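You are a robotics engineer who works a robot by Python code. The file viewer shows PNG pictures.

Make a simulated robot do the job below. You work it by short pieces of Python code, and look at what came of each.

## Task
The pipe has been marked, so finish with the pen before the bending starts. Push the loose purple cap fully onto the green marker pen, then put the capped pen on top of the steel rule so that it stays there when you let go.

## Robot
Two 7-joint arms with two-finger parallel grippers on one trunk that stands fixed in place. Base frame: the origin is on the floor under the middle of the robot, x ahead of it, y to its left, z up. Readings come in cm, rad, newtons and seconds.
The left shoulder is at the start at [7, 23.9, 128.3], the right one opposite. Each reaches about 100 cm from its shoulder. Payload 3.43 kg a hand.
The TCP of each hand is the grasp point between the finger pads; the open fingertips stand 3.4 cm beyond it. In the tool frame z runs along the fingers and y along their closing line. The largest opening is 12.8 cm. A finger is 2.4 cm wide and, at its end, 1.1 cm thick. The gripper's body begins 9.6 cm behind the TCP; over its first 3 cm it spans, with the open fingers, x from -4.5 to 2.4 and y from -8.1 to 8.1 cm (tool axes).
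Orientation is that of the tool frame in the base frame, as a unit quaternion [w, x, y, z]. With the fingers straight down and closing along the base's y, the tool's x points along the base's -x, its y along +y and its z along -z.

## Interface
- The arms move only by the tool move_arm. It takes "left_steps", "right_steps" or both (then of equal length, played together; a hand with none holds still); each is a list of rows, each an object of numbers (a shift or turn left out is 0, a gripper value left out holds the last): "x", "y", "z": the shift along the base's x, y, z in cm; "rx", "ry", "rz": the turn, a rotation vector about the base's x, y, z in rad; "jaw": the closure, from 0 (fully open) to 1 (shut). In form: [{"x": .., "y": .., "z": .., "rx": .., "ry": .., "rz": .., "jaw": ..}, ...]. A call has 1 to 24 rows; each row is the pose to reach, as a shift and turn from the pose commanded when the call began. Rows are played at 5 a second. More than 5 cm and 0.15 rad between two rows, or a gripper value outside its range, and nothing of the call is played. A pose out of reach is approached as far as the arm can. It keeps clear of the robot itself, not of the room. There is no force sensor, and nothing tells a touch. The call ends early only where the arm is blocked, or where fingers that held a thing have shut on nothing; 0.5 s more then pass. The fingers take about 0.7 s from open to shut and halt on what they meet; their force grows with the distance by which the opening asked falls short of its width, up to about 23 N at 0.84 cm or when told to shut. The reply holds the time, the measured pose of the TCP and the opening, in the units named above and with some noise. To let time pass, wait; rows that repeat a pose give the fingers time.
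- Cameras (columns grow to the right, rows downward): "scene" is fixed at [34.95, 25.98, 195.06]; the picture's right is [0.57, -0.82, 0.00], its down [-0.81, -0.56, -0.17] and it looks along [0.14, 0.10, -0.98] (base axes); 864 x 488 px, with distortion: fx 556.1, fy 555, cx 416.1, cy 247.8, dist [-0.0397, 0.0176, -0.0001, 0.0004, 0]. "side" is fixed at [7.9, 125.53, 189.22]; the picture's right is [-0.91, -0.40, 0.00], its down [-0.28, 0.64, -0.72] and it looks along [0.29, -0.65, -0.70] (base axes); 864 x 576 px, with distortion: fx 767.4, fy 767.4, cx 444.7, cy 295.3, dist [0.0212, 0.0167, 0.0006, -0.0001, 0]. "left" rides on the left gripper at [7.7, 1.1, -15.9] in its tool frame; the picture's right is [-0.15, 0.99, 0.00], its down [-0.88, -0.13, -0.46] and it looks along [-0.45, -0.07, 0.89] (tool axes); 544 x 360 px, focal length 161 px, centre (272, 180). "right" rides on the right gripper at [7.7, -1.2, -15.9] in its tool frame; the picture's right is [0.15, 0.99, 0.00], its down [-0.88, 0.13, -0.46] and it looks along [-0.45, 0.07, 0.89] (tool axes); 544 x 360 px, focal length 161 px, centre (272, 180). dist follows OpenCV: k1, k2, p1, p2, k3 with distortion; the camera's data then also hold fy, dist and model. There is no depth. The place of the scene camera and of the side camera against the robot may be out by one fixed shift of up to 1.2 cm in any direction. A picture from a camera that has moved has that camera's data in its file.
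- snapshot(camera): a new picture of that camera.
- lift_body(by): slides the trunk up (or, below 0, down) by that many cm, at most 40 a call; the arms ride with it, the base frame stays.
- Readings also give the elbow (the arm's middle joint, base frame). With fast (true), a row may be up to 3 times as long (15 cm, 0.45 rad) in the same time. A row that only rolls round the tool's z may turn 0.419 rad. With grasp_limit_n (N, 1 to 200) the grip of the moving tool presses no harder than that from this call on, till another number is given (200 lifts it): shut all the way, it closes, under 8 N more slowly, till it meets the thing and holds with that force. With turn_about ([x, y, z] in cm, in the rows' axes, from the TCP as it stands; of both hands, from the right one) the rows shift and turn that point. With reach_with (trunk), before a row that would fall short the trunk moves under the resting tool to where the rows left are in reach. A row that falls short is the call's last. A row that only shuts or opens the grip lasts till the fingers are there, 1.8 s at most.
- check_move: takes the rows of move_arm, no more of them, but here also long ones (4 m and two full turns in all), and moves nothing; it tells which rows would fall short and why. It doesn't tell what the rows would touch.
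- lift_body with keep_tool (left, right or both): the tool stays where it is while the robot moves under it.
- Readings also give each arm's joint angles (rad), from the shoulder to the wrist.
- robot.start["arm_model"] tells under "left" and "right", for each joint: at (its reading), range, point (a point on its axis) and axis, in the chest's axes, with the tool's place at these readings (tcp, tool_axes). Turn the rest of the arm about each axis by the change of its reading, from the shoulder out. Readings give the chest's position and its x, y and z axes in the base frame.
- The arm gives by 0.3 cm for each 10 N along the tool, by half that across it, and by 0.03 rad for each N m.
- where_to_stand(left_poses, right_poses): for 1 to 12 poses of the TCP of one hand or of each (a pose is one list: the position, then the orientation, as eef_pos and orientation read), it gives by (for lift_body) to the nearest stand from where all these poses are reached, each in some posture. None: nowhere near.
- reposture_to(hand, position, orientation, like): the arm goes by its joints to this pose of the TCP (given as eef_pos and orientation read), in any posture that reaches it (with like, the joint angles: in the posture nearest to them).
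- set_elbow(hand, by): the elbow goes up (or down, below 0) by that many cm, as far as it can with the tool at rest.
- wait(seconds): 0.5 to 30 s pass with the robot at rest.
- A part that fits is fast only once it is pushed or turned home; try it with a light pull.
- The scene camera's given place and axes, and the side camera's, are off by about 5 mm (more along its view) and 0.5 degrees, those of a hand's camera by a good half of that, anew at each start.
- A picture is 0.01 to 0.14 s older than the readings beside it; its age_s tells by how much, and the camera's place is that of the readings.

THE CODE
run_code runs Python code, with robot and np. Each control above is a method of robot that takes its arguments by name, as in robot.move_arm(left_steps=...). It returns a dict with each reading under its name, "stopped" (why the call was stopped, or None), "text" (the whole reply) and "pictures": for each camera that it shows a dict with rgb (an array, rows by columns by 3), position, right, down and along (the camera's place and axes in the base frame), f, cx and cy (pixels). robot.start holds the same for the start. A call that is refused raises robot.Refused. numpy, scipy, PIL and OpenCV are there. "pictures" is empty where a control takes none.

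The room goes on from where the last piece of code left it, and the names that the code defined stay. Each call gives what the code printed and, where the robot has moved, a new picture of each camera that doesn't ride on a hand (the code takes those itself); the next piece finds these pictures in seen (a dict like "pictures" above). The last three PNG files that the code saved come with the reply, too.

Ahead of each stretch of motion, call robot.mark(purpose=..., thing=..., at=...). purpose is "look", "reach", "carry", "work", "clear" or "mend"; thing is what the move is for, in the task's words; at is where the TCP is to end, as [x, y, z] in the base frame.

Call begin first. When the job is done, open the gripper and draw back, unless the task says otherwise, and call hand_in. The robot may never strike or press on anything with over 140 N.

Request:
begin()

```text
The code runs in /workdir/runs/start0.
clock: 0.0
left_eef_pos: [36.56, 56.86, 116.23]
left_orientation: [-0.001, 0.001, 1.0, -0.001]
left_finger_gap: 12.78
left_joint angles: [0.686, 1.805, -0.506, 2.07, 1.822, -1.649, 0.377]
left_elbow: [3.72, 66.07, 136.52]
right_eef_pos: [63.12, 1.24, 117.72]
right_orientation: [0.0, 0.0, 1.0, 0.0]
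right_finger_gap: 12.81
right_joint angles: [1.632, 0.183, -1.295, 1.426, -1.553, 1.862, -1.888]
right_elbow: [49.66, -28.58, 131.7]
trunk travel left (down, up): [-76.3, 17.7]
chest position: [0.37, 0.23, 128.31]
chest axes: [[1.0, 0.0004, -0.0033], [-0.0004, 1.0, -0.0021], [0.0033, 0.0021, 1.0]]
at 0 s; pictures: scene, side
```

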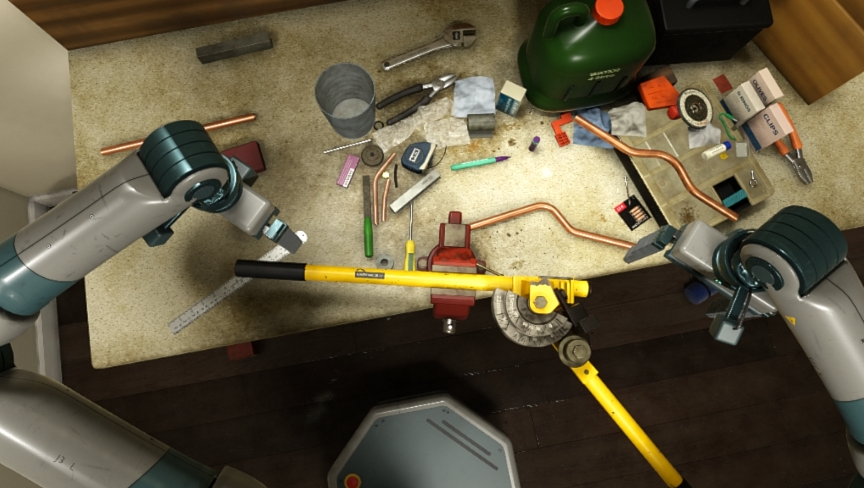

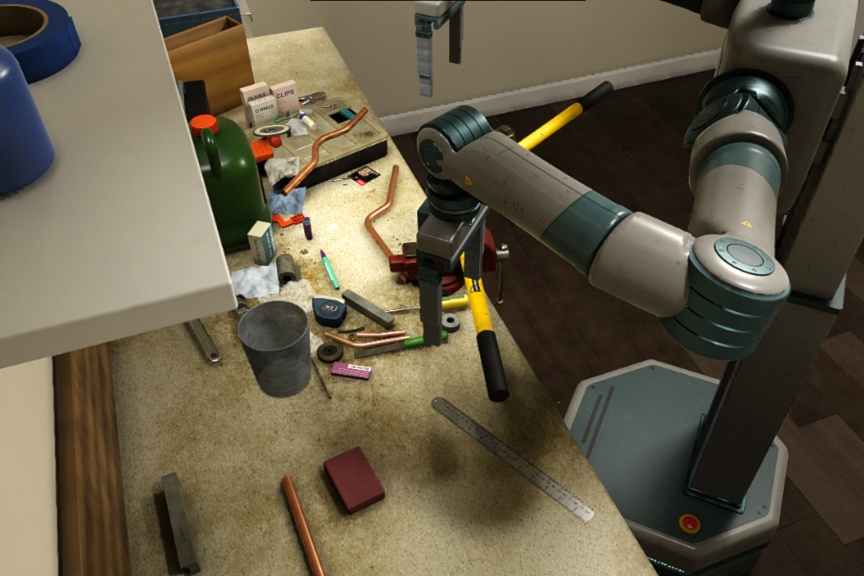

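```python
import cv2, json
from PIL import Image
S=robot.start
print(S.keys())
for k,v in S['pictures'].items():
    print(k,{a:b for a,b in v.items() if a!='rgb'})
print(S['arm_model'])
print([m for m in dir(robot) if not m.startswith('_')])
def crop(p,box,s,name):
    im=Image.fromarray(p['rgb']).crop(box); im=im.resize((im.width*s,im.height*s),Image.BICUBIC); im.save(name)
crop(S['pictures']['scene'],(420,100,600,220),6,'a.png')
crop(S['pictures']['side'],(260,190,400,320),7,'b.png')
```

```text
dict_keys(['stopped', 'text', 'clock', 'left_eef_pos', 'left_orientation', 'left_finger_gap', 'left_joint angles', 'left_elbow', 'right_eef_pos', 'right_orientation', 'right_finger_gap', 'right_joint angles', 'right_elbow', 'trunk travel left (down, up)', 'chest position', 'chest axes', 'pictures', 'arm_model'])
scene {'position': array([ 34.95,  25.98, 195.06]), 'right': array([ 0.5664, -0.8241,  0.    ]), 'down': array([-0.8116, -0.5578, -0.174 ]), 'along': array([ 0.1434,  0.0985, -0.9847]), 'f': 556.1, 'cx': 416.1, 'cy': 247.8, 'fy': 555.0, 'dist': array([-0.0397,  0.0176, -0.0001,  0.0004,  0.    ]), 'model': 'radial', 'age_s': 0.108}
right {'position': array([ 5.5440e+01, -5.0000e-02,  1.3352e+02]), 'right': array([-0.1474,  0.9891,  0.0018]), 'down': array([0.8808, 0.1304, 0.4553]), 'along': array([ 0.4501,  0.0687, -0.8903]), 'f': 161.0, 'cx': 272.0, 'cy': 180.0, 'age_s': 0.108}
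left {'position': array([ 28.76,  57.97, 132.16]), 'right': array([ 0.1474,  0.9891, -0.0026]), 'down': array([ 0.8811, -0.1301,  0.4548]), 'along': array([ 0.4495, -0.0693, -0.8906]), 'f': 161.0, 'cx': 272.0, 'cy': 180.0, 'age_s': 0.084}
side {'position': array([  7.9 , 125.53, 189.22]), 'right': array([-0.9149, -0.4037,  0.    ]), 'down': array([-0.2821,  0.6392, -0.7154]), 'along': array([ 0.2888, -0.6545, -0.6987]), 'f': 767.4, 'cx': 444.7, 'cy': 295.3, 'fy': 767.4, 'dist': array([ 0.0212,  0.0167,  0.0006, -0.0001,  0.    ]), 'model': 'radial', 'age_s': 0.1}
{'left': {'at': [0.68644, 1.80519, -0.50615, 2.07083, 1.82177, -1.64951, 0.37751], 'range': [[-1.15192, 2.96706], [-0.40143, 2.56563], [-2.56563, 2.56563], [0.03491, 2.51327], [-2.86234, 2.86234], [-2.00713, 2.00713], [-3.00197, 3.00197]], 'point': [[6.58, 16.06, 0.09], [6.58, 23.67, 0.11], [4.68, 36.17, 2.44], [3.43, 65.69, 8.5], [14.51, 64.69, 10.21], [35.71, 56.28, 12.1], [35.74, 56.29, 6.6]], 'axis': [[0.0, -1.0, -0.0021], [0.7714, -0.0013, 0.6363], [0.1478, -0.9723, -0.1813], [0.1673, 0.2052, -0.9643], [-0.9263, 0.3676, -0.0824], [-0.3685, -0.9296, -0.0042], [-0.0051, -0.0025, 1.0]], 'slides': [False, False, False, False, False, False, False], 'tcp': [35.83, 56.34, -11.5], 'tool_axes': [[-1.0, -0.0001, -0.0051], [-0.0001, 1.0, 0.0025], [0.0051, 0.0025, -1.0]]}, 'right': {'at': [1.63258, 0.18326, -1.29486, 1.42576, -1.55264, 1.86174, -1.88862], 'range': [[-1.15192, 2.96706], [-0.40143, 2.56563], [-2.56563, 2.56563], [0.03491, 2.51327], [-2.86234, 2.86234], [-2.00713, 2.00713], [-3.00197, 3.00197]], 'point': [[6.58, -16.6, 0.02], [6.58, -24.22, 0.01], [19.19, -26.56, 0.82], [49.13, -28.94, 3.66], [55.42, -20.19, 6.87], [62.23, 0.62, 13.54], [62.26, 0.64, 8.04]], 'axis': [[0.0, -1.0, -0.0021], [0.065, 0.0021,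 -0.9979], [0.9812, -0.1824, 0.0635], [-0.1121, -0.2699, 0.9563], [0.2974, 0.9092, 0.2915], [-0.95, 0.3122, -0.0043], [0.0056, 0.0032, -1.0]], 'slides': [False, False, False, False, False, False, False], 'tcp': [62.36, 0.7, -10.06], 'tool_axes': [[-1.0, -0.0003, -0.0056], [-0.0004, 1.0, 0.0032], [0.0056, 0.0032, -1.0]]}}
['Refused', 'start']
at 0 s; pictures: a.png, b.png
```

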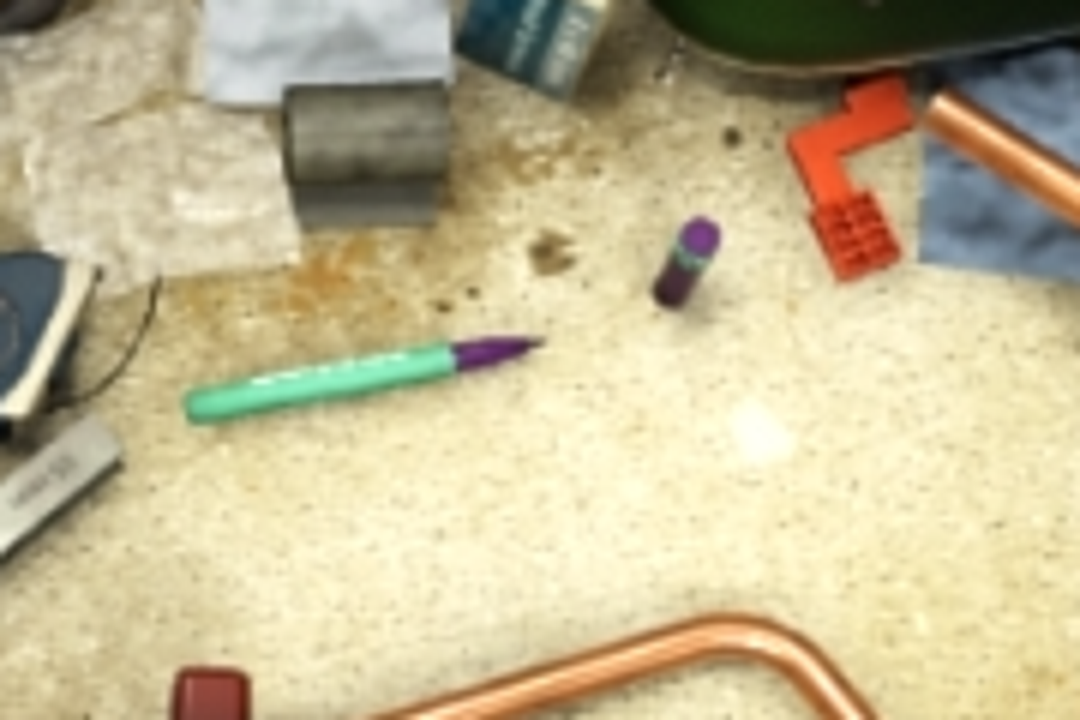

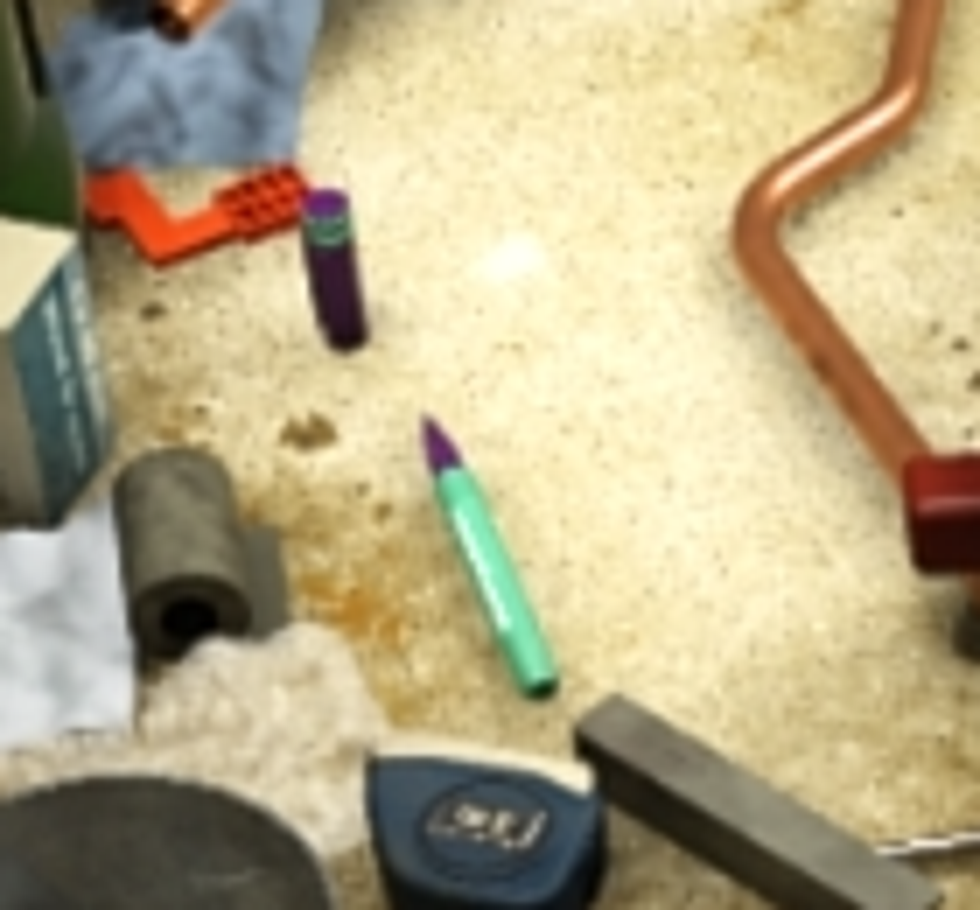

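```python
from scipy.spatial.transform import Rotation as Rot
np.set_printoptions(precision=3,suppress=True,linewidth=160)
def ray(p,u,v):
    fy=p.get('fy',p['f'])
    K=np.array([[p['f'],0,p['cx']],[0,fy,p['cy']],[0,0,1]])
    d=np.array(p.get('dist',np.zeros(5)),float)
    x,y=cv2.undistortPoints(np.array([[[u,v]]],float),K,d)[0,0]
    r=x*np.array(p['right'])+y*np.array(p['down'])+np.array(p['along'])
    return np.array(p['position'],float),r/np.linalg.norm(r)
def proj(p,X):
    X=np.atleast_2d(X)-p['position']
    c=np.stack([X@p['right'],X@p['down'],X@p['along']],1)
    fy=p.get('fy',p['f'])
    K=np.array([[p['f'],0,p['cx']],[0,fy,p['cy']],[0,0,1]])
    d=np.array(p.get('dist',np.zeros(5)),float)
    return cv2.projectPoints(c,np.zeros(3),np.zeros(3),K,d)[0][:,0]
def tri(*rs):
    A=np.zeros((3,3));b=np.zeros(3)
    for o,d in rs:
        M=np.eye(3)-np.outer(d,d);A+=M;b+=M@o
    X=np.linalg.solve(A,b)
    return X,[np.linalg.norm(np.cross(X-o,d)) for o,d in rs]
def onz(p,u,v,z):
    o,d=ray(p,u,v);return o+d*(z-o[2])/d[2]
sc=S['pictures']['scene'];sd=S['pictures']['side']
A=lambda x,y:(420+(x+.5)/6-.5,100+(y+.5)/6-.5)
B=lambda x,y:(260+(x+.5)/7-.5,190+(y+.5)/7-.5)
for n,a,b in [('tip',(545,342),(425,412)),('tail',(186,409),(541,688)),('neck',(455,358),(449,472)),('captop',(701,235),(325,202)),('capbot',(670,292),(347,338))]:
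    print(n,*tri(ray(sc,*A(*a)),ray(sd,*B(*b))))
for n,a,b in [('rule hole',(301,237),(440,404)),('rule end',(172,328),(590,517)),('handle end',(236,268),(499,396)),('stain',A(550,252),B(308,432))]:
    print(n,*tri(ray(sc,*a),ray(sd,*b)))
crop(S['pictures']['left'],(0,0,544,360),2,'a.png')
crop(S['pictures']['right'],(0,0,544,360),2,'b.png')
crop(sc,(140,190,380,360),5,'c.png')
```

```text
tip [75.708 31.501 91.149] [np.float64(0.17893451653804565), np.float64(0.17893451653802694)]
tail [67.202 39.9   91.147] [np.float64(0.22760157489600774), np.float64(0.22760157489598612)]
neck [73.578 33.634 91.372] [np.float64(0.2612585236709783), np.float64(0.26125852367098334)]
captop [79.745 29.124 95.556] [np.float64(0.1584438318168339), np.float64(0.15844383181684557)]
capbot [79.744 29.073 90.585] [np.float64(0.19161977662524454), np.float64(0.19161977662523202)]
rule hole [39.421 55.957 90.11 ] [np.float64(0.00539718095305553), np.float64(0.005397180953035911)]
rule end [11.624 65.662 90.192] [np.float64(0.09620110329080506), np.float64(0.09620110329081219)]
handle end [ 28.482  58.858 101.118] [np.float64(0.22612452117664045), np.float64(0.2261245211766384)]
stain [78.614 33.074 90.644] [np.float64(0.16801656973719978), np.float64(0.16801656973717502)]
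at 0 s; pictures: a.png, b.png, c.png
```

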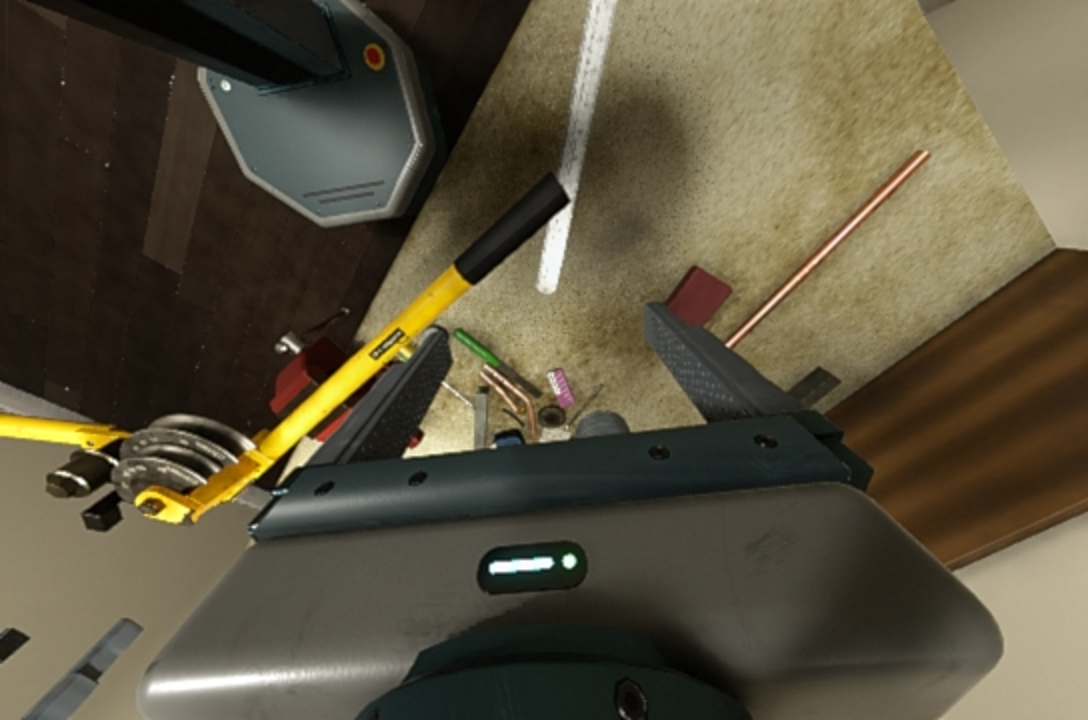

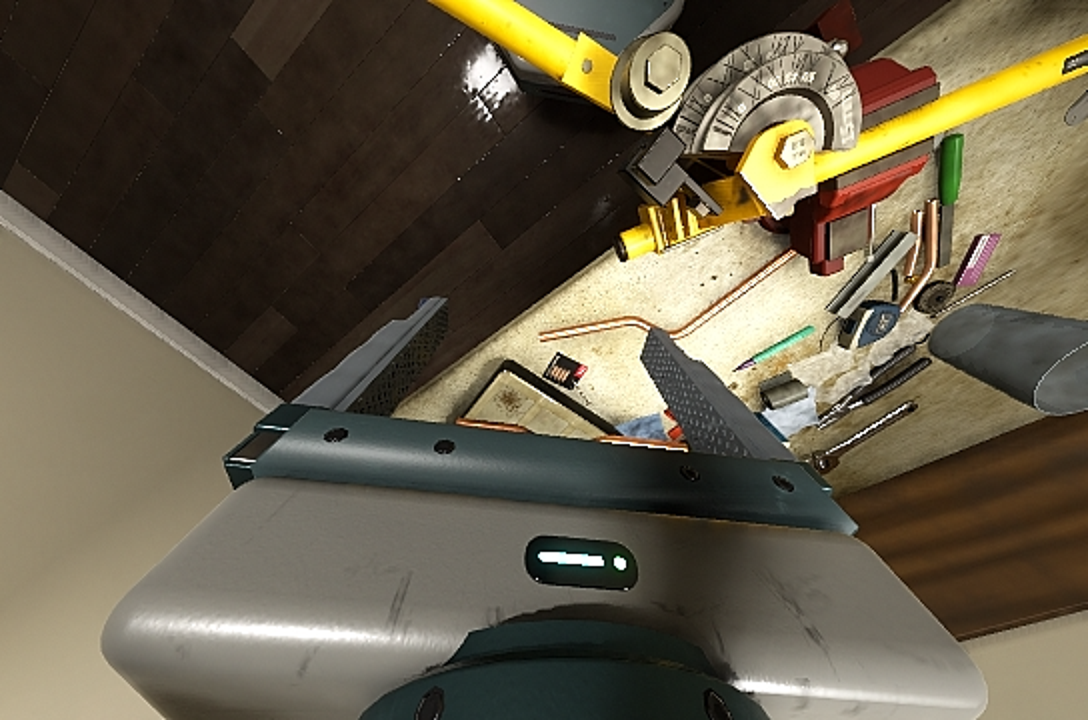

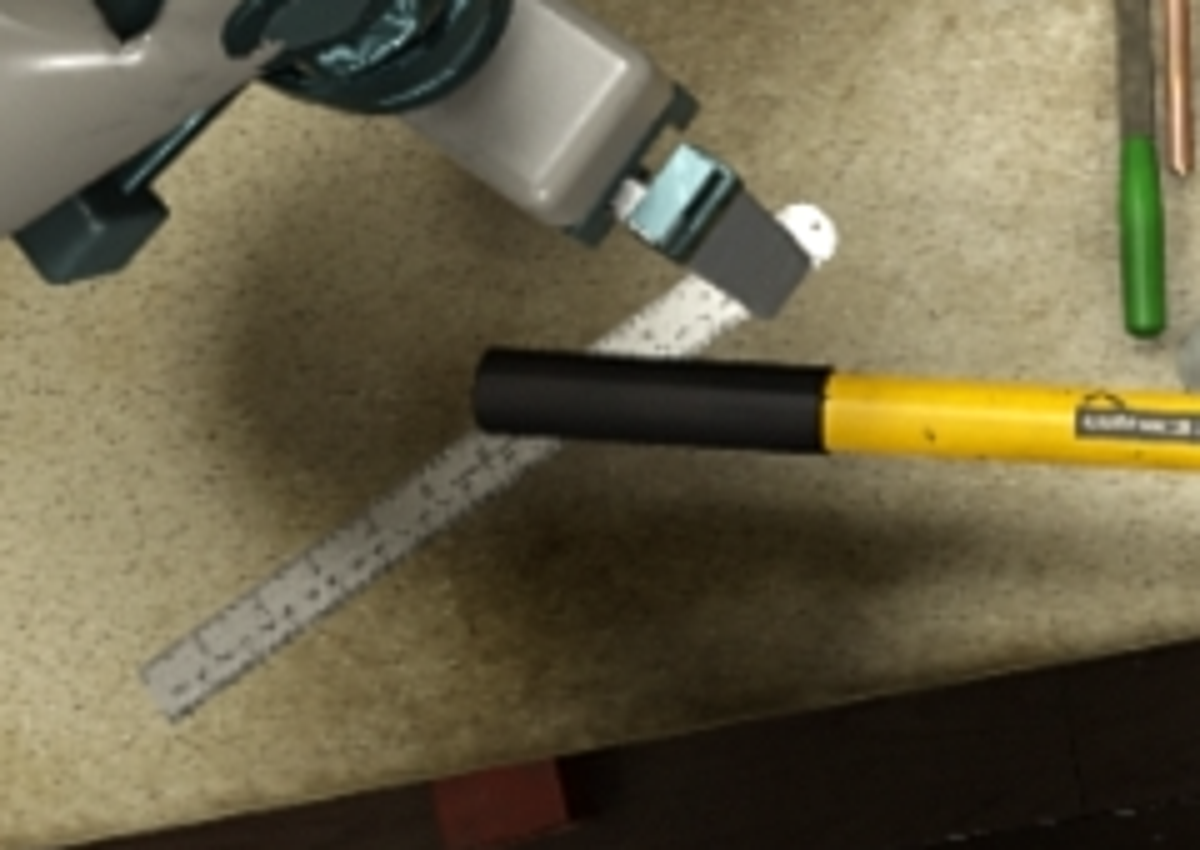

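```python
def stack(cam,n=6):
    ps=[robot.snapshot(camera=cam) for _ in range(n)]
    p=dict(ps[-1]['pictures'][cam])
    p['f32']=np.mean([q['pictures'][cam]['rgb'].astype(np.float32) for q in ps],0)
    p['rgb']=np.clip(p['f32']+.5,0,255).astype(np.uint8)
    for k in ['position','right','down','along']:
        p[k]=np.mean([q['pictures'][cam][k] for q in ps],0)
    p['reads']=[{k:v for k,v in q.items() if k!='pictures'} for q in ps]
    return p
P0={c:stack(c,4) for c in ['scene','side','left','right']}
print(P0['left']['reads'][-1])
crop(P0['scene'],(400,170,660,390),4,'a.png')
crop(P0['right'],(280,0,544,240),4,'b.png')
crop(P0['scene'],(300,0,700,260),3,'c.png')
```

```text
{'stopped': None, 'text': 'taken', 'taken': ''}
at 0 s; pictures: a.png, b.png, c.png
```

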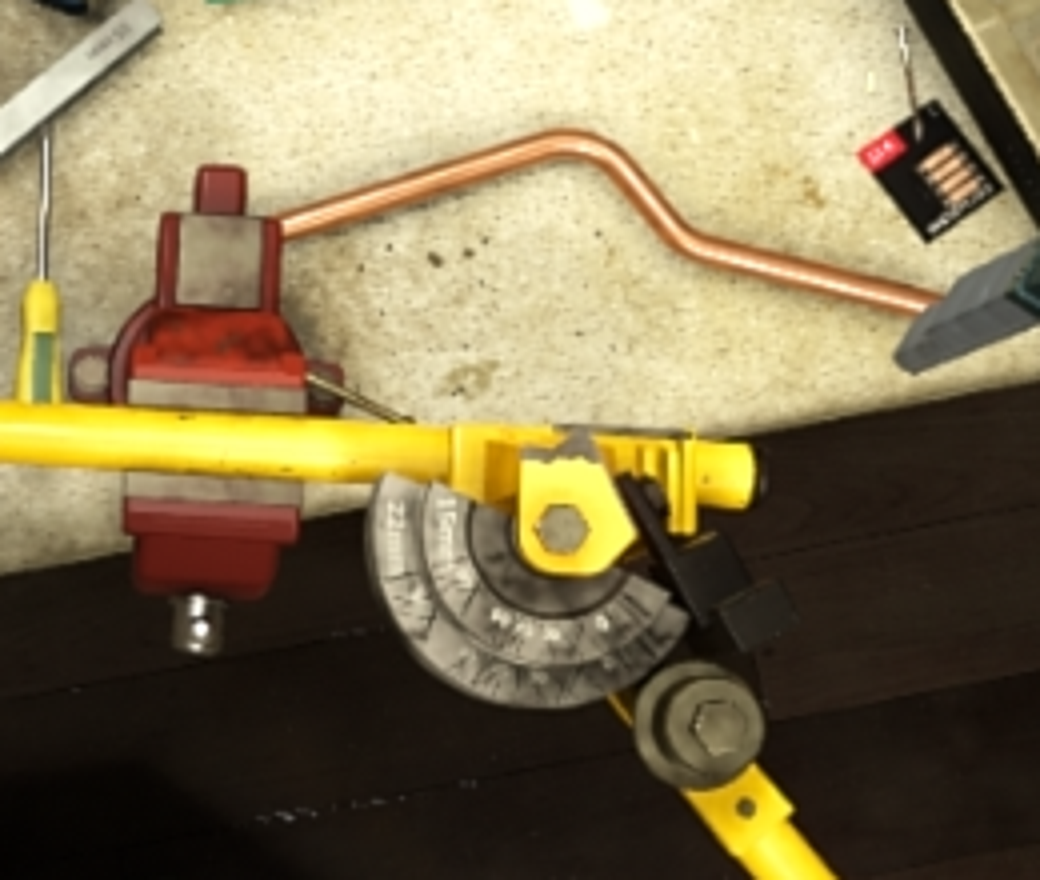

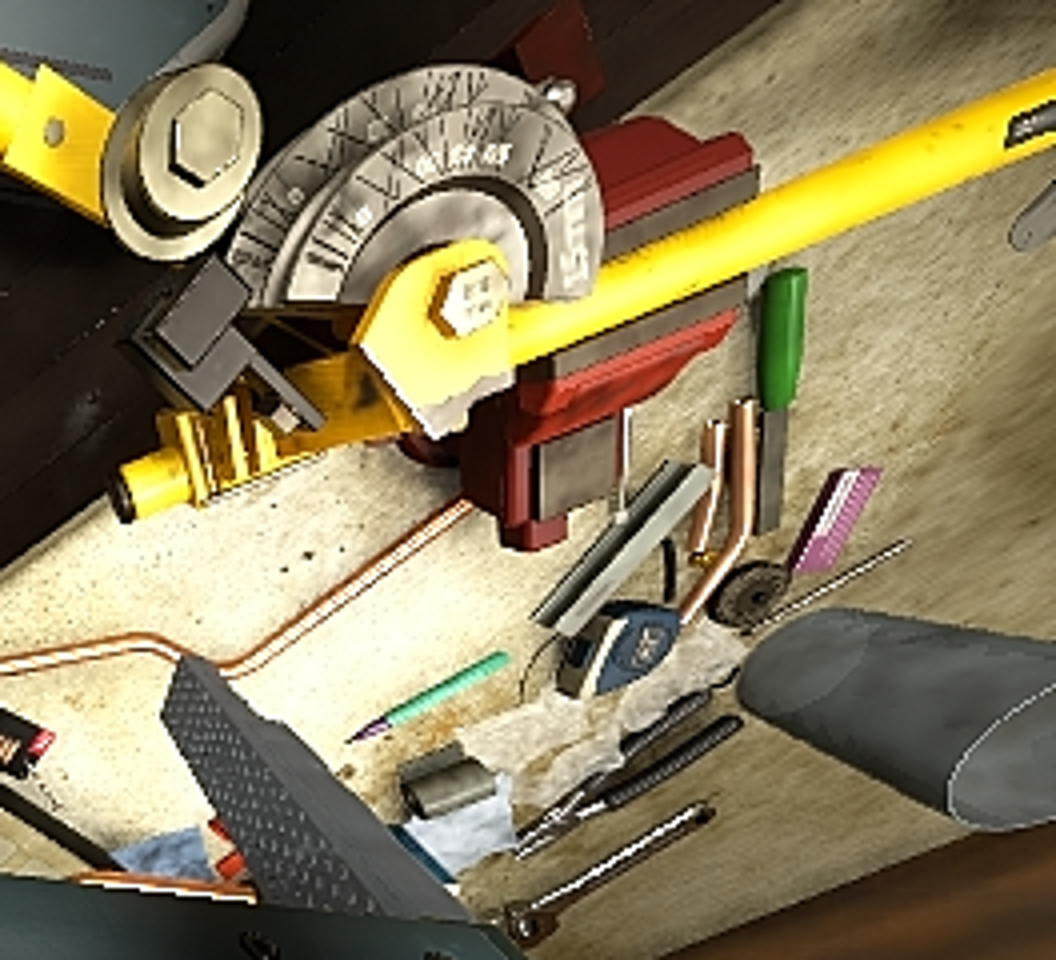

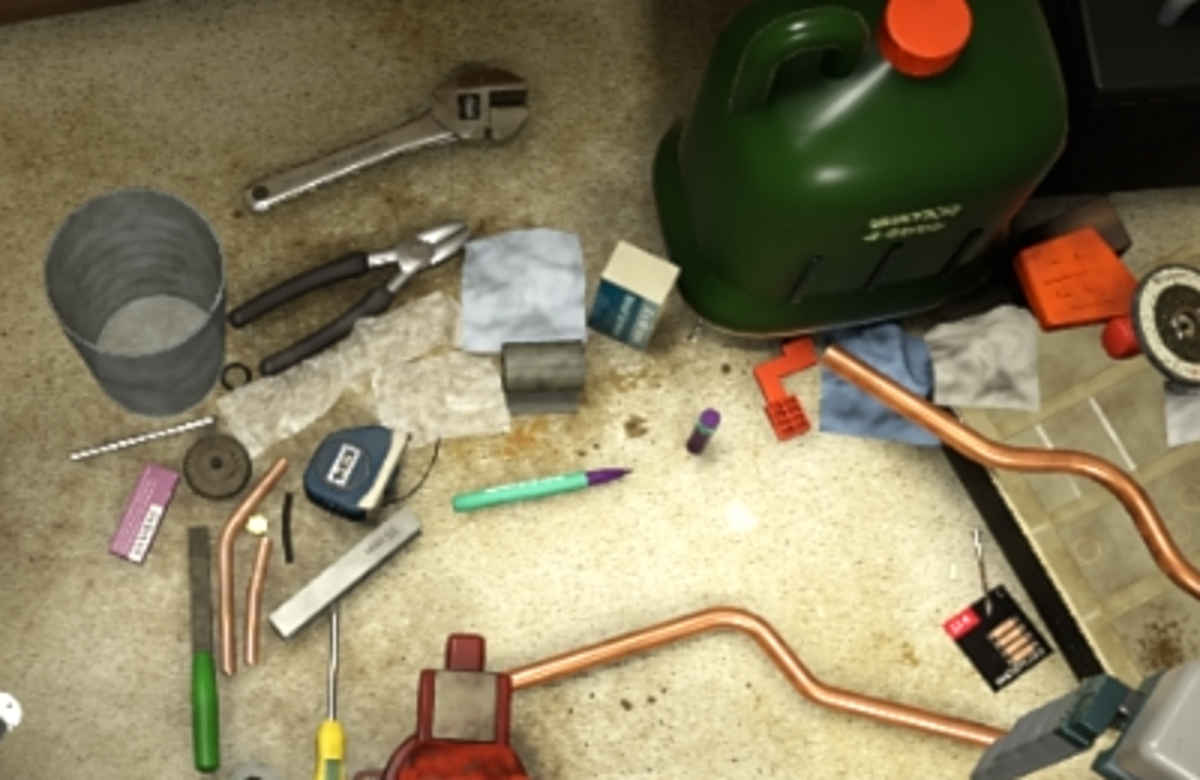

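```python
def uv(box,s): return lambda x,y:(box[0]+(x+.5)/s-.5,box[1]+(y+.5)/s-.5)
A=uv((400,170),4);B=uv((280,0),4);C=uv((300,0),3)
rc=P0['right'];lc=P0['left']
for n,a,b in [('pivot bolt',(562,528),(475,298)),('roller bolt',(718,727),(210,135)),('hook',(757,617),(203,312)),('bar end',(757,475),(122,492)),('speck',(435,260),(308,555)),('vise rear',(222,170),(548,541)),('rivet',(745,806),(55,133))]:
    print(n,*tri(ray(sc,*A(*a)),ray(rc,*B(*b))))
for n,a,b in [('tip',(631,470),(347,742)),('tail',(454,504),(508,657)),('stain',(636,426),(347,772)),('file',(206,772),(790,268))]:
    print(n,*tri(ray(sc,*C(*a)),ray(rc,*B(*b))))
for n,a,b in [('can cap',C(928,22),(204,122)),('box top',C(641,272),(259,229)),('cup top',C(136,272),(273,324)),('pipe end',C(830,355),(286,192)),('roll',C(543,365),(286,262))]:
    print(n,*tri(ray(sc,*a),ray(sd,*b)))
print('rule end L',*tri(ray(sc,306,235),ray(lc,273,146.5)),*tri(ray(sd,434,399),ray(lc,273,146.5)))
for z in [130,140,150,160]: print('shelf',onz(sd,236,300,z),onz(sd,157,0,z))
print(np.abs(P0['scene']['f32']-sc['rgb']).mean())
# arm model
AM=S['arm_model']
def fk(side,q,st):
    m=AM[side];R=np.eye(3);t=np.zeros(3);pts=[]
    for i in range(7):
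        p=np.array(m['point'][i]);a=np.array(m['axis'][i]);a=a/np.linalg.norm(a)
        pts.append(R@p+t)
        Ri=Rot.from_rotvec(a*(q[i]-m['at'][i])).as_matrix()
        t=R@(p-Ri@p)+t;R=R@Ri
    Cx=np.array(st['chest axes']).T;cp=np.array(st['chest position'])
    return Cx@(R@np.array(m['tcp'])+t)+cp,Cx@R@np.array(m['tool_axes']).T,np.array(pts)@Cx.T+cp
def q2R(q): return Rot.from_quat([q[1],q[2],q[3],q[0]]).as_matrix()
def R2q(R): q=Rot.from_matrix(R).as_quat();return [q[3],q[0],q[1],q[2]]
for s in ['left','right']: print(fk(s,S[s+'_joint angles'],S))
```

```text
pivot bolt [ 50.894  14.242 111.203] [np.float64(0.06034778435764198), np.float64(0.06034778435763669)]
roller bolt [ 48.177   5.45  110.622] [np.float64(0.1568528014557592), np.float64(0.15685280145576566)]
hook [ 52.31    6.44  111.211] [np.float64(0.04619521661082773), np.float64(0.0461952166108164)]
bar end [ 58.667   7.494 103.063] [np.float64(0.3131398890965025), np.float64(0.31313988909648977)]
speck [61.797 23.268 91.376] [np.float64(0.297485720915341), np.float64(0.2974857209153497)]
vise rear [58.389 33.644 96.503] [np.float64(0.38281077311802597), np.float64(0.3828107731180344)]
rivet [ 47.065   1.56  104.801] [np.float64(0.2190879184667389), np.float64(0.21908791846675263)]
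tip [74.92  31.568 91.273] [np.float64(0.5145670566538131), np.float64(0.5145670566538532)]
tail [66.516 39.674 91.603] [np.float64(0.36032609152311995), np.float64(0.3603260915231259)]
stain [77.744 32.99  90.842] [np.float64(0.5991276229524758), np.float64(0.5991276229524568)]
file [43.274 42.621 91.923] [np.float64(0.17759804696644613), np.float64(0.17759804696645207)]
can cap [ 97.698  30.877 113.488] [np.float64(0.08220868685816345), np.float64(0.0822086868581511)]
box top [84.37  37.744 97.848] [np.float64(0.13410322041134715), np.float64(0.13410322041136485)]
cup top [ 64.729  61.641 103.457] [np.float64(0.21241883565943387), np.float64(0.2124188356594176)]
pipe end [86.707 25.058 97.086] [np.float64(0.04499071455605168), np.float64(0.044990714556081175)]
roll [77.551 40.007 93.833] [np.float64(0.3081577357633664), np.float64(0.3081577357633387)]
rule end L [40.598 56.209 87.725] [np.float64(0.24146313176815545), np.float64(0.24146313176815942)] [39.994 56.502 91.601] [np.float64(0.23182505192479327), np.float64(0.23182505192480432)]
shelf [ 53.005  79.958 130.   ] [110.578  21.272 130.   ]
shelf [ 45.388  87.653 140.   ] [ 93.239  38.877 140.   ]
shelf [ 37.772  95.348 150.   ] [ 75.901  56.482 150.   ]
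shelf [ 30.155 103.044 160.   ] [ 58.563  74.087 160.   ]
0.68869776
(array([ 36.161,  56.568, 116.568]), array([[-1.   , -0.001,  0.002],
       [-0.001,  1.   , -0.   ],
       [-0.002, -0.   , -1.   ]]), array([[  6.944,  16.293, 128.345],
       [  6.941,  23.903, 128.349],
       [  5.046,  36.408, 130.658],
       [  3.81 ,  65.941, 136.656],
       [ 14.897,  64.956, 138.331],
       [ 36.113,  56.573, 140.168],
       [ 36.126,  56.568, 134.668]]))
(array([ 62.684,   0.941, 118.005]), array([[-1.   , -0.001,  0.002],
       [-0.   ,  1.   ,  0.001],
       [-0.002,  0.001, -1.   ]]), array([[  6.957, -16.367, 128.343],
       [  6.96 , -23.987, 128.349],
       [ 19.574, -26.317, 129.115],
       [ 49.527, -28.671, 131.844],
       [ 55.822, -19.909, 135.009],
       [ 62.639,   0.923, 141.606],
       [ 62.649,   0.928, 136.106]]))
at 0 s; pictures: none, as the robot has not moved
```

```python
Z=np.array([0,0,1.])
unit=lambda v:np.array(v,float)/np.linalg.norm(v)
def frame(x,z):
    z=unit(z);x=unit(x-z*np.dot(x,z));return np.stack([x,np.cross(z,x),z],1)
cmd={s:[np.array(S[s+'_eef_pos'],float),q2R(S[s+'_orientation']),0.] for s in ['left','right']}
def bez(P,t):
    P=[np.array(p,float) for p in P]
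    while len(P)>1:P=[a*(1-t)+b*t for a,b in zip(P,P[1:])]
    return P[0]
def ease(n,r=.3):
    t=np.linspace(0,1,2001);v=np.minimum(1,np.minimum(t,1-t)/r);s=np.cumsum(v);s/=s[-1]
    return np.interp(np.arange(1,n+1)/n,t,s)
def sm(s,a,b):
    return float(np.clip((s-a)/(b-a),0,1))
def plan(side,pts,R1=None,n=10,jaw=None,rw=(0,1),jw=(0,.8),start=None):
    p0,R0,j0=start or cmd[side]
    if R1 is None:R1=R0
    P=[p0]+list(pts);ts=np.linspace(0,1,400);X=np.array([bez(P,t) for t in ts])
    L=np.r_[0,np.cumsum(np.linalg.norm(np.diff(X,axis=0),axis=1))]
    rv=Rot.from_matrix(R1@R0.T).as_rotvec();out=[]
    for s in ease(n):
        t=np.interp(s*L[-1],L,ts) if L[-1]>1e-6 else s
        out.append((bez(P,t),Rot.from_rotvec(rv*sm(s,*rw)).as_matrix()@R0,None if jaw is None else j0+(jaw-j0)*sm(s,*jw)))
    return out
def rows(side,path):
    p0,R0,_=cmd[side];o=[]
    for p,R,j in path:
        d=p-p0;r=Rot.from_matrix(R@R0.T).as_rotvec()
        w=dict(zip(['x','y','z','rx','ry','rz'],map(float,np.r_[d,r])))
        if j is not None:w['jaw']=float(j)
        o.append(w)
    return o
def steps(side,path):
    P=[cmd[side]]+list(path)
    return max(np.linalg.norm(a[0]-b[0]) for a,b in zip(P,P[1:])),max(Rot.from_matrix(a[1]@b[1].T).magnitude() for a,b in zip(P,P[1:]))
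hist=[]
def go(left=None,right=None,**kw):
    global last
    a={}
    if left:a['left_steps']=rows('left',left)
    if right:a['right_steps']=rows('right',right)
    r=robot.move_arm(**a,**kw);last=r;hist.append(r)
    for s,pa in [('left',left),('right',right)]:
        if pa:
            js=[j for _,_,j in pa if j is not None]
            cmd[s]=[pa[-1][0].copy(),pa[-1][1].copy(),js[-1] if js else cmd[s][2]]
            print(s,'err',np.array(r[s+'_eef_pos'])-cmd[s][0],Rot.from_matrix(q2R(r[s+'_orientation'])@cmd[s][1].T).as_rotvec())
    print(r['stopped'],r['text']);return r
d0=unit([8.45,-8.25,0]);G=np.array([67.0,39.8,0])+4.8*d0
RL0=frame(-d0,-Z)
hovL=G+Z*100.5
pL=plan('left',[[64,40.3,116],hovL],RL0,n=14,jaw=1-4/12.8,rw=(0,.9))
print(hovL,steps('left',pL));print(robot.check_move(left_steps=rows('left',pL))['text'])
capG=np.array([79.6,29.1,93.6])
for th in [40,45,50]:
  for az in [36,45,55]:
    h=np.array([np.cos(np.radians(az)),np.sin(np.radians(az)),0]);t=np.radians(th)
    zR=h*np.sin(t)-Z*np.cos(t);RR=frame(-h,zR);p=capG-1.5*zR
    w=p-23.6*zR
    pr=plan('right',[p-10*zR+Z*8,p],RR,n=14)
    print(th,az,w,np.linalg.norm(w-[7,-24,128.3]),robot.check_move(right_steps=rows('right',pr)))
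```

```text
[ 70.435  36.447 100.5  ] (np.float64(4.566865490643234), 0.08746344831496083)
every row is in reach
40 36 [ 66.547  19.617 112.828] 75.41679919349573 {'stopped': None, 'text': 'every row is in reach', 'every row is in reach': '', 'pictures': {}}
40 45 [ 68.192  17.692 112.828] 75.64380348657687 {'stopped': None, 'text': 'every row is in reach', 'every row is in reach': '', 'pictures': {}}
40 55 [ 70.346  15.884 112.828] 76.43833291817229 {'stopped': None, 'text': 'right hand would fall short: row 12, 13, 14 (row 12: joint 7 at its end (1 is at the shoulder); short by 2.4 cm and 0.07 rad; another posture of the arm reaches the last pose; with reach_with the robot looks for a place from which the rows are in reach)', 'right hand would fall short': 'row 12, 13, 14 (row 12: joint 7 at its end (1 is at the shoulder); short by 2.4 cm and 0.07 rad; another posture of the arm reaches the last pose; with reach_with the robot looks for a place from which the rows are in reach)', 'pictures': {}}
45 36 [ 65.241  18.668 111.348] 74.16157840758558 {'stopped': None, 'text': 'every row is in reach', 'every row is in reach': '', 'pictures': {}}
45 45 [ 67.05   16.55  111.348] 74.41547160087012 {'stopped': None, 'text': 'every row is in reach', 'every row is in reach': '', 'pictures': {}}
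45 55 [ 69.42   14.561 111.348] 75.30330083630304 {'stopped': None, 'text': 'right hand would fall short: row 12, 13, 14 (row 12: joint 7 at its end (1 is at the shoulder); short by 0.8 cm and 0.017 rad; another posture of the arm reaches the last pose; with reach_with the robot looks for a place from which the rows are in reach)', 'right hand would fall short': 'row 12, 13, 14 (row 12: joint 7 at its end (1 is at the shoulder); short by 0.8 cm and 0.017 rad; another posture of the arm reaches the last pose; with reach_with the robot looks for a place from which the rows are in reach)', 'pictures': {}}
50 36 [ 64.044  17.798 109.734] 73.11538258337782 {'stopped': None, 'text': 'every row is in reach', 'every row is in reach': '', 'pictures': {}}
50 45 [ 66.004  15.504 109.734] 73.39431909762125 {'stopped': None, 'text': 'every row is in reach', 'every row is in reach': '', 'pictures': {}}
50 55 [ 68.571  13.35  109.734] 74.36887865015655 {'stopped': None, 'text': 'right hand would fall short: row 13, 14 (row 13: joint 7 at its end (1 is at the shoulder); short by 0.7 cm and 0.017 rad; another posture of the arm reaches the last pose; with reach_with the robot looks for a place from which the rows are in reach)', 'right hand would fall short': 'row 13, 14 (row 13: joint 7 at its end (1 is at the shoulder); short by 0.7 cm and 0.017 rad; another posture of the arm reaches the last pose; with reach_with the robot looks for a place from which the rows are in reach)', 'pictures': {}}
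at 0 s; pictures: scene, side
```

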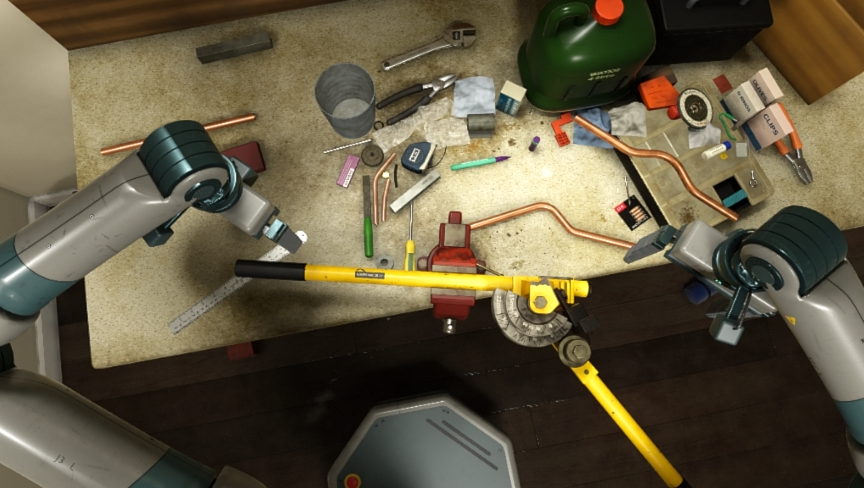

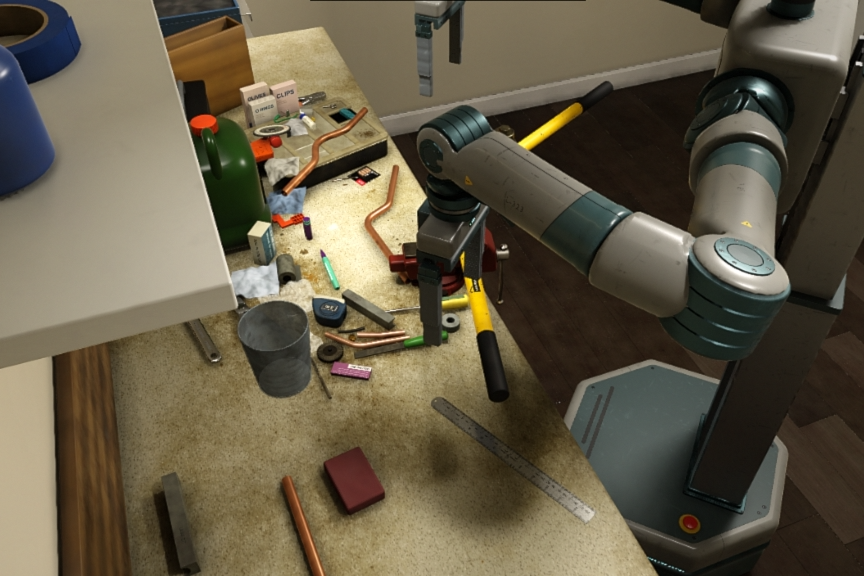

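```python
def ik(side,q,p,R,st,it=30,W=None):
    q=np.array(q,float);rg=np.array(AM[side]['range'])
    for _ in range(it):
        p0,R0,_p=fk(side,q,st)
        e=np.r_[(p-p0)/100,Rot.from_matrix(R@R0.T).as_rotvec()*.3]
        if np.linalg.norm(e)<1e-5:break
        J=np.zeros((6,7))
        for i in range(7):
            dq=q.copy();dq[i]+=1e-5;p1,R1,_p=fk(side,dq,st)
            J[:,i]=np.r_[(p1-p0)/100,Rot.from_matrix(R1@R0.T).as_rotvec()*.3]/1e-5
        q=np.clip(q+J.T@np.linalg.solve(J@J.T+1e-5*np.eye(6),e),rg[:,0]+.03,rg[:,1]-.03)
    return q,np.linalg.norm(e)
def segd(a,b,x):
    t=np.clip((x-a)@(b-a)/((b-a)@(b-a)),0,1);return np.linalg.norm(a+t*(b-a)-x)
OB=np.array([[51.2,14.2,111.3],[48.5,5.5,110.7],[52.6,6.4,111.3],[54,15.5,110.5],[54,12,110.5],[54.5,8.5,109.5],[59,7.5,104.5]])
def clr(pts):
    return min(min(segd(pts[5],pts[4],o)-4,segd(pts[4],pts[3],o)-5) for o in OB)
for dz in [0,5]:
 st=dict(S);st['chest position']=np.array(S['chest position'])+Z*dz
 for th in [40,45,50]:
  for az in [20,28,36,45]:
    h=np.array([np.cos(np.radians(az)),np.sin(np.radians(az)),0]);t=np.radians(th)
    zR=h*np.sin(t)-Z*np.cos(t);RR=frame(-h,zR);p=capG-1.5*zR
    pr=plan('right',[p-6*zR+Z*10,p],RR,n=14)
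    q=S['right_joint angles'];cs=[]
    for a,b,_ in pr:
        q,e=ik('right',q,a,b,st);pts=fk('right',q,st)[2];cs.append(clr(pts))
    print(dz,th,az,q,round(e,4),pts[3],round(min(cs),1))
```

```text
0 40 20 [ 1.314 -0.371 -1.597  0.487 -2.263  0.876 -2.304] 0.087 [ 44.398  -5.375 118.436] 1.9
0 40 28 [ 1.313 -0.371 -1.576  0.531 -2.187  0.819 -2.481] 0.0397 [ 44.398  -5.374 118.437] 1.6
0 40 36 [ 1.301 -0.371 -1.518  0.548 -2.111  0.781 -2.704] 0.0035 [ 44.329  -5.378 118.173] 1.4
0 40 45 [ 1.312 -0.357 -1.531  0.514 -1.899  0.731 -2.972] 0.0073 [ 44.69   -5.947 118.488] 2.5
0 45 20 [ 1.299 -0.371 -1.639  0.61  -2.397  0.85  -2.146] 0.0372 [ 44.207  -5.381 117.732] -0.1
0 45 28 [ 1.299 -0.349 -1.62   0.674 -2.329  0.78  -2.306] 0.0 [ 44.613  -6.252 117.671] 0.1
0 45 36 [ 1.283 -0.306 -1.56   0.697 -2.243  0.723 -2.534] 0.0 [ 45.194  -7.951 117.066] 1.0
0 45 45 [ 1.262 -0.282 -1.476  0.67  -2.091  0.682 -2.867] 0.0 [ 45.389  -8.908 116.427] 2.3
0 50 20 [ 1.296 -0.37  -1.709  0.709 -2.518  0.825 -1.975] 0.0 [ 44.142  -5.44  117.404] -1.4
0 50 28 [ 1.282 -0.305 -1.653  0.774 -2.485  0.747 -2.143] 0.0 [ 45.113  -7.988 116.744] -0.7
0 50 36 [ 1.265 -0.259 -1.592  0.795 -2.393  0.667 -2.376] 0.0 [ 45.623  -9.842 116.047] 0.6
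0 50 45 [ 1.243 -0.23  -1.513  0.77  -2.201  0.597 -2.733] 0.0 [ 45.8   -11.023 115.324] 2.3
5 40 20 [ 1.291 -0.371 -1.816  0.57  -2.201  0.81  -2.152] 0.1688 [ 43.997  -5.464 121.885] 2.4
5 40 28 [ 1.236 -0.371 -1.587  0.397 -2.198  0.727 -2.537] 0.1043 [ 43.521  -5.375 120.575] 2.8
5 40 36 [ 1.232 -0.371 -1.536  0.372 -2.07   0.677 -2.809] 0.0701 [ 43.527  -5.376 120.591] 3.1
5 40 45 [ 1.278 -0.371 -1.749  0.376 -1.655  0.598 -2.972] 0.1102 [ 43.886  -5.422 121.599] 4.0
5 45 20 [ 1.21  -0.371 -1.623  0.466 -2.454  0.756 -2.186] 0.088 [ 43.131  -5.378 119.505] 0.7
5 45 28 [ 1.217 -0.371 -1.623  0.517 -2.349  0.679 -2.363] 0.0336 [ 43.23   -5.378 119.765] 0.7
5 45 36 [ 1.211 -0.362 -1.575  0.541 -2.231  0.622 -2.61 ] 0.0 [ 43.367  -5.745 119.636] 0.8
5 45 45 [ 1.21  -0.343 -1.533  0.503 -1.993  0.572 -2.972] 0.003 [ 43.717  -6.481 119.61 ] 1.9
5 50 20 [ 1.194 -0.371 -1.673  0.558 -2.602  0.735 -2.015] 0.0485 [ 42.852  -5.39  118.78 ] -1.1
5 50 28 [ 1.206 -0.354 -1.679  0.629 -2.514  0.645 -2.161] 0.0 [ 43.312  -6.056 119.089] -0.8
5 50 36 [ 1.195 -0.306 -1.619  0.656 -2.401  0.565 -2.412] 0.0 [ 43.979  -7.939 118.573] 0.2
5 50 45 [ 1.179 -0.281 -1.534  0.625 -2.157  0.499 -2.829] 0.0 [ 44.201  -8.956 118.069] 1.7
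at 0 s; pictures: none, as the robot has not moved
```

```python
def overlay(p,sts,box,s,name):
    im=np.array(Image.fromarray(p['rgb']).crop(box).resize(((box[2]-box[0])*s,(box[3]-box[1])*s),Image.BICUBIC))
    for side in ['left','right']:
        tcp,R,pts=fk(side,sts[side+'_joint angles'],sts)
        ax=unit(pts[4]-pts[5])
        for t in [0,8,16,24,32]:
            X=pts[5]+t*ax;u=proj(p,X)[0];r=4*p['f']/((X-p['position'])@p['along'])
            cv2.circle(im,tuple(int(v) for v in (u-box[:2]+.5)*s),int(r*s),(255,0,0),1)
        tcp=np.array(sts[side+'_eef_pos']);R=q2R(sts[side+'_orientation']);g=sts[side+'_finger_gap']/2
        for x in [-1.2,1.2]:
            for y in [-g,g,-g-1.1,g+1.1]:
                u=proj(p,tcp+R@[x,y,3.4])[0];cv2.circle(im,tuple(int(v) for v in (u-box[:2]+.5)*s),2,(0,255,0),-1)
    Image.fromarray(im).save(name)
overlay(P0['side'],S,(390,0,810,380),3,'a.png')
overlay(P0['scene'],S,(600,180,864,488),3,'b.png')
overlay(P0['scene'],S,(0,100,330,360),3,'c.png')
```

```text
at 0 s; pictures: a.png, b.png, c.png
```

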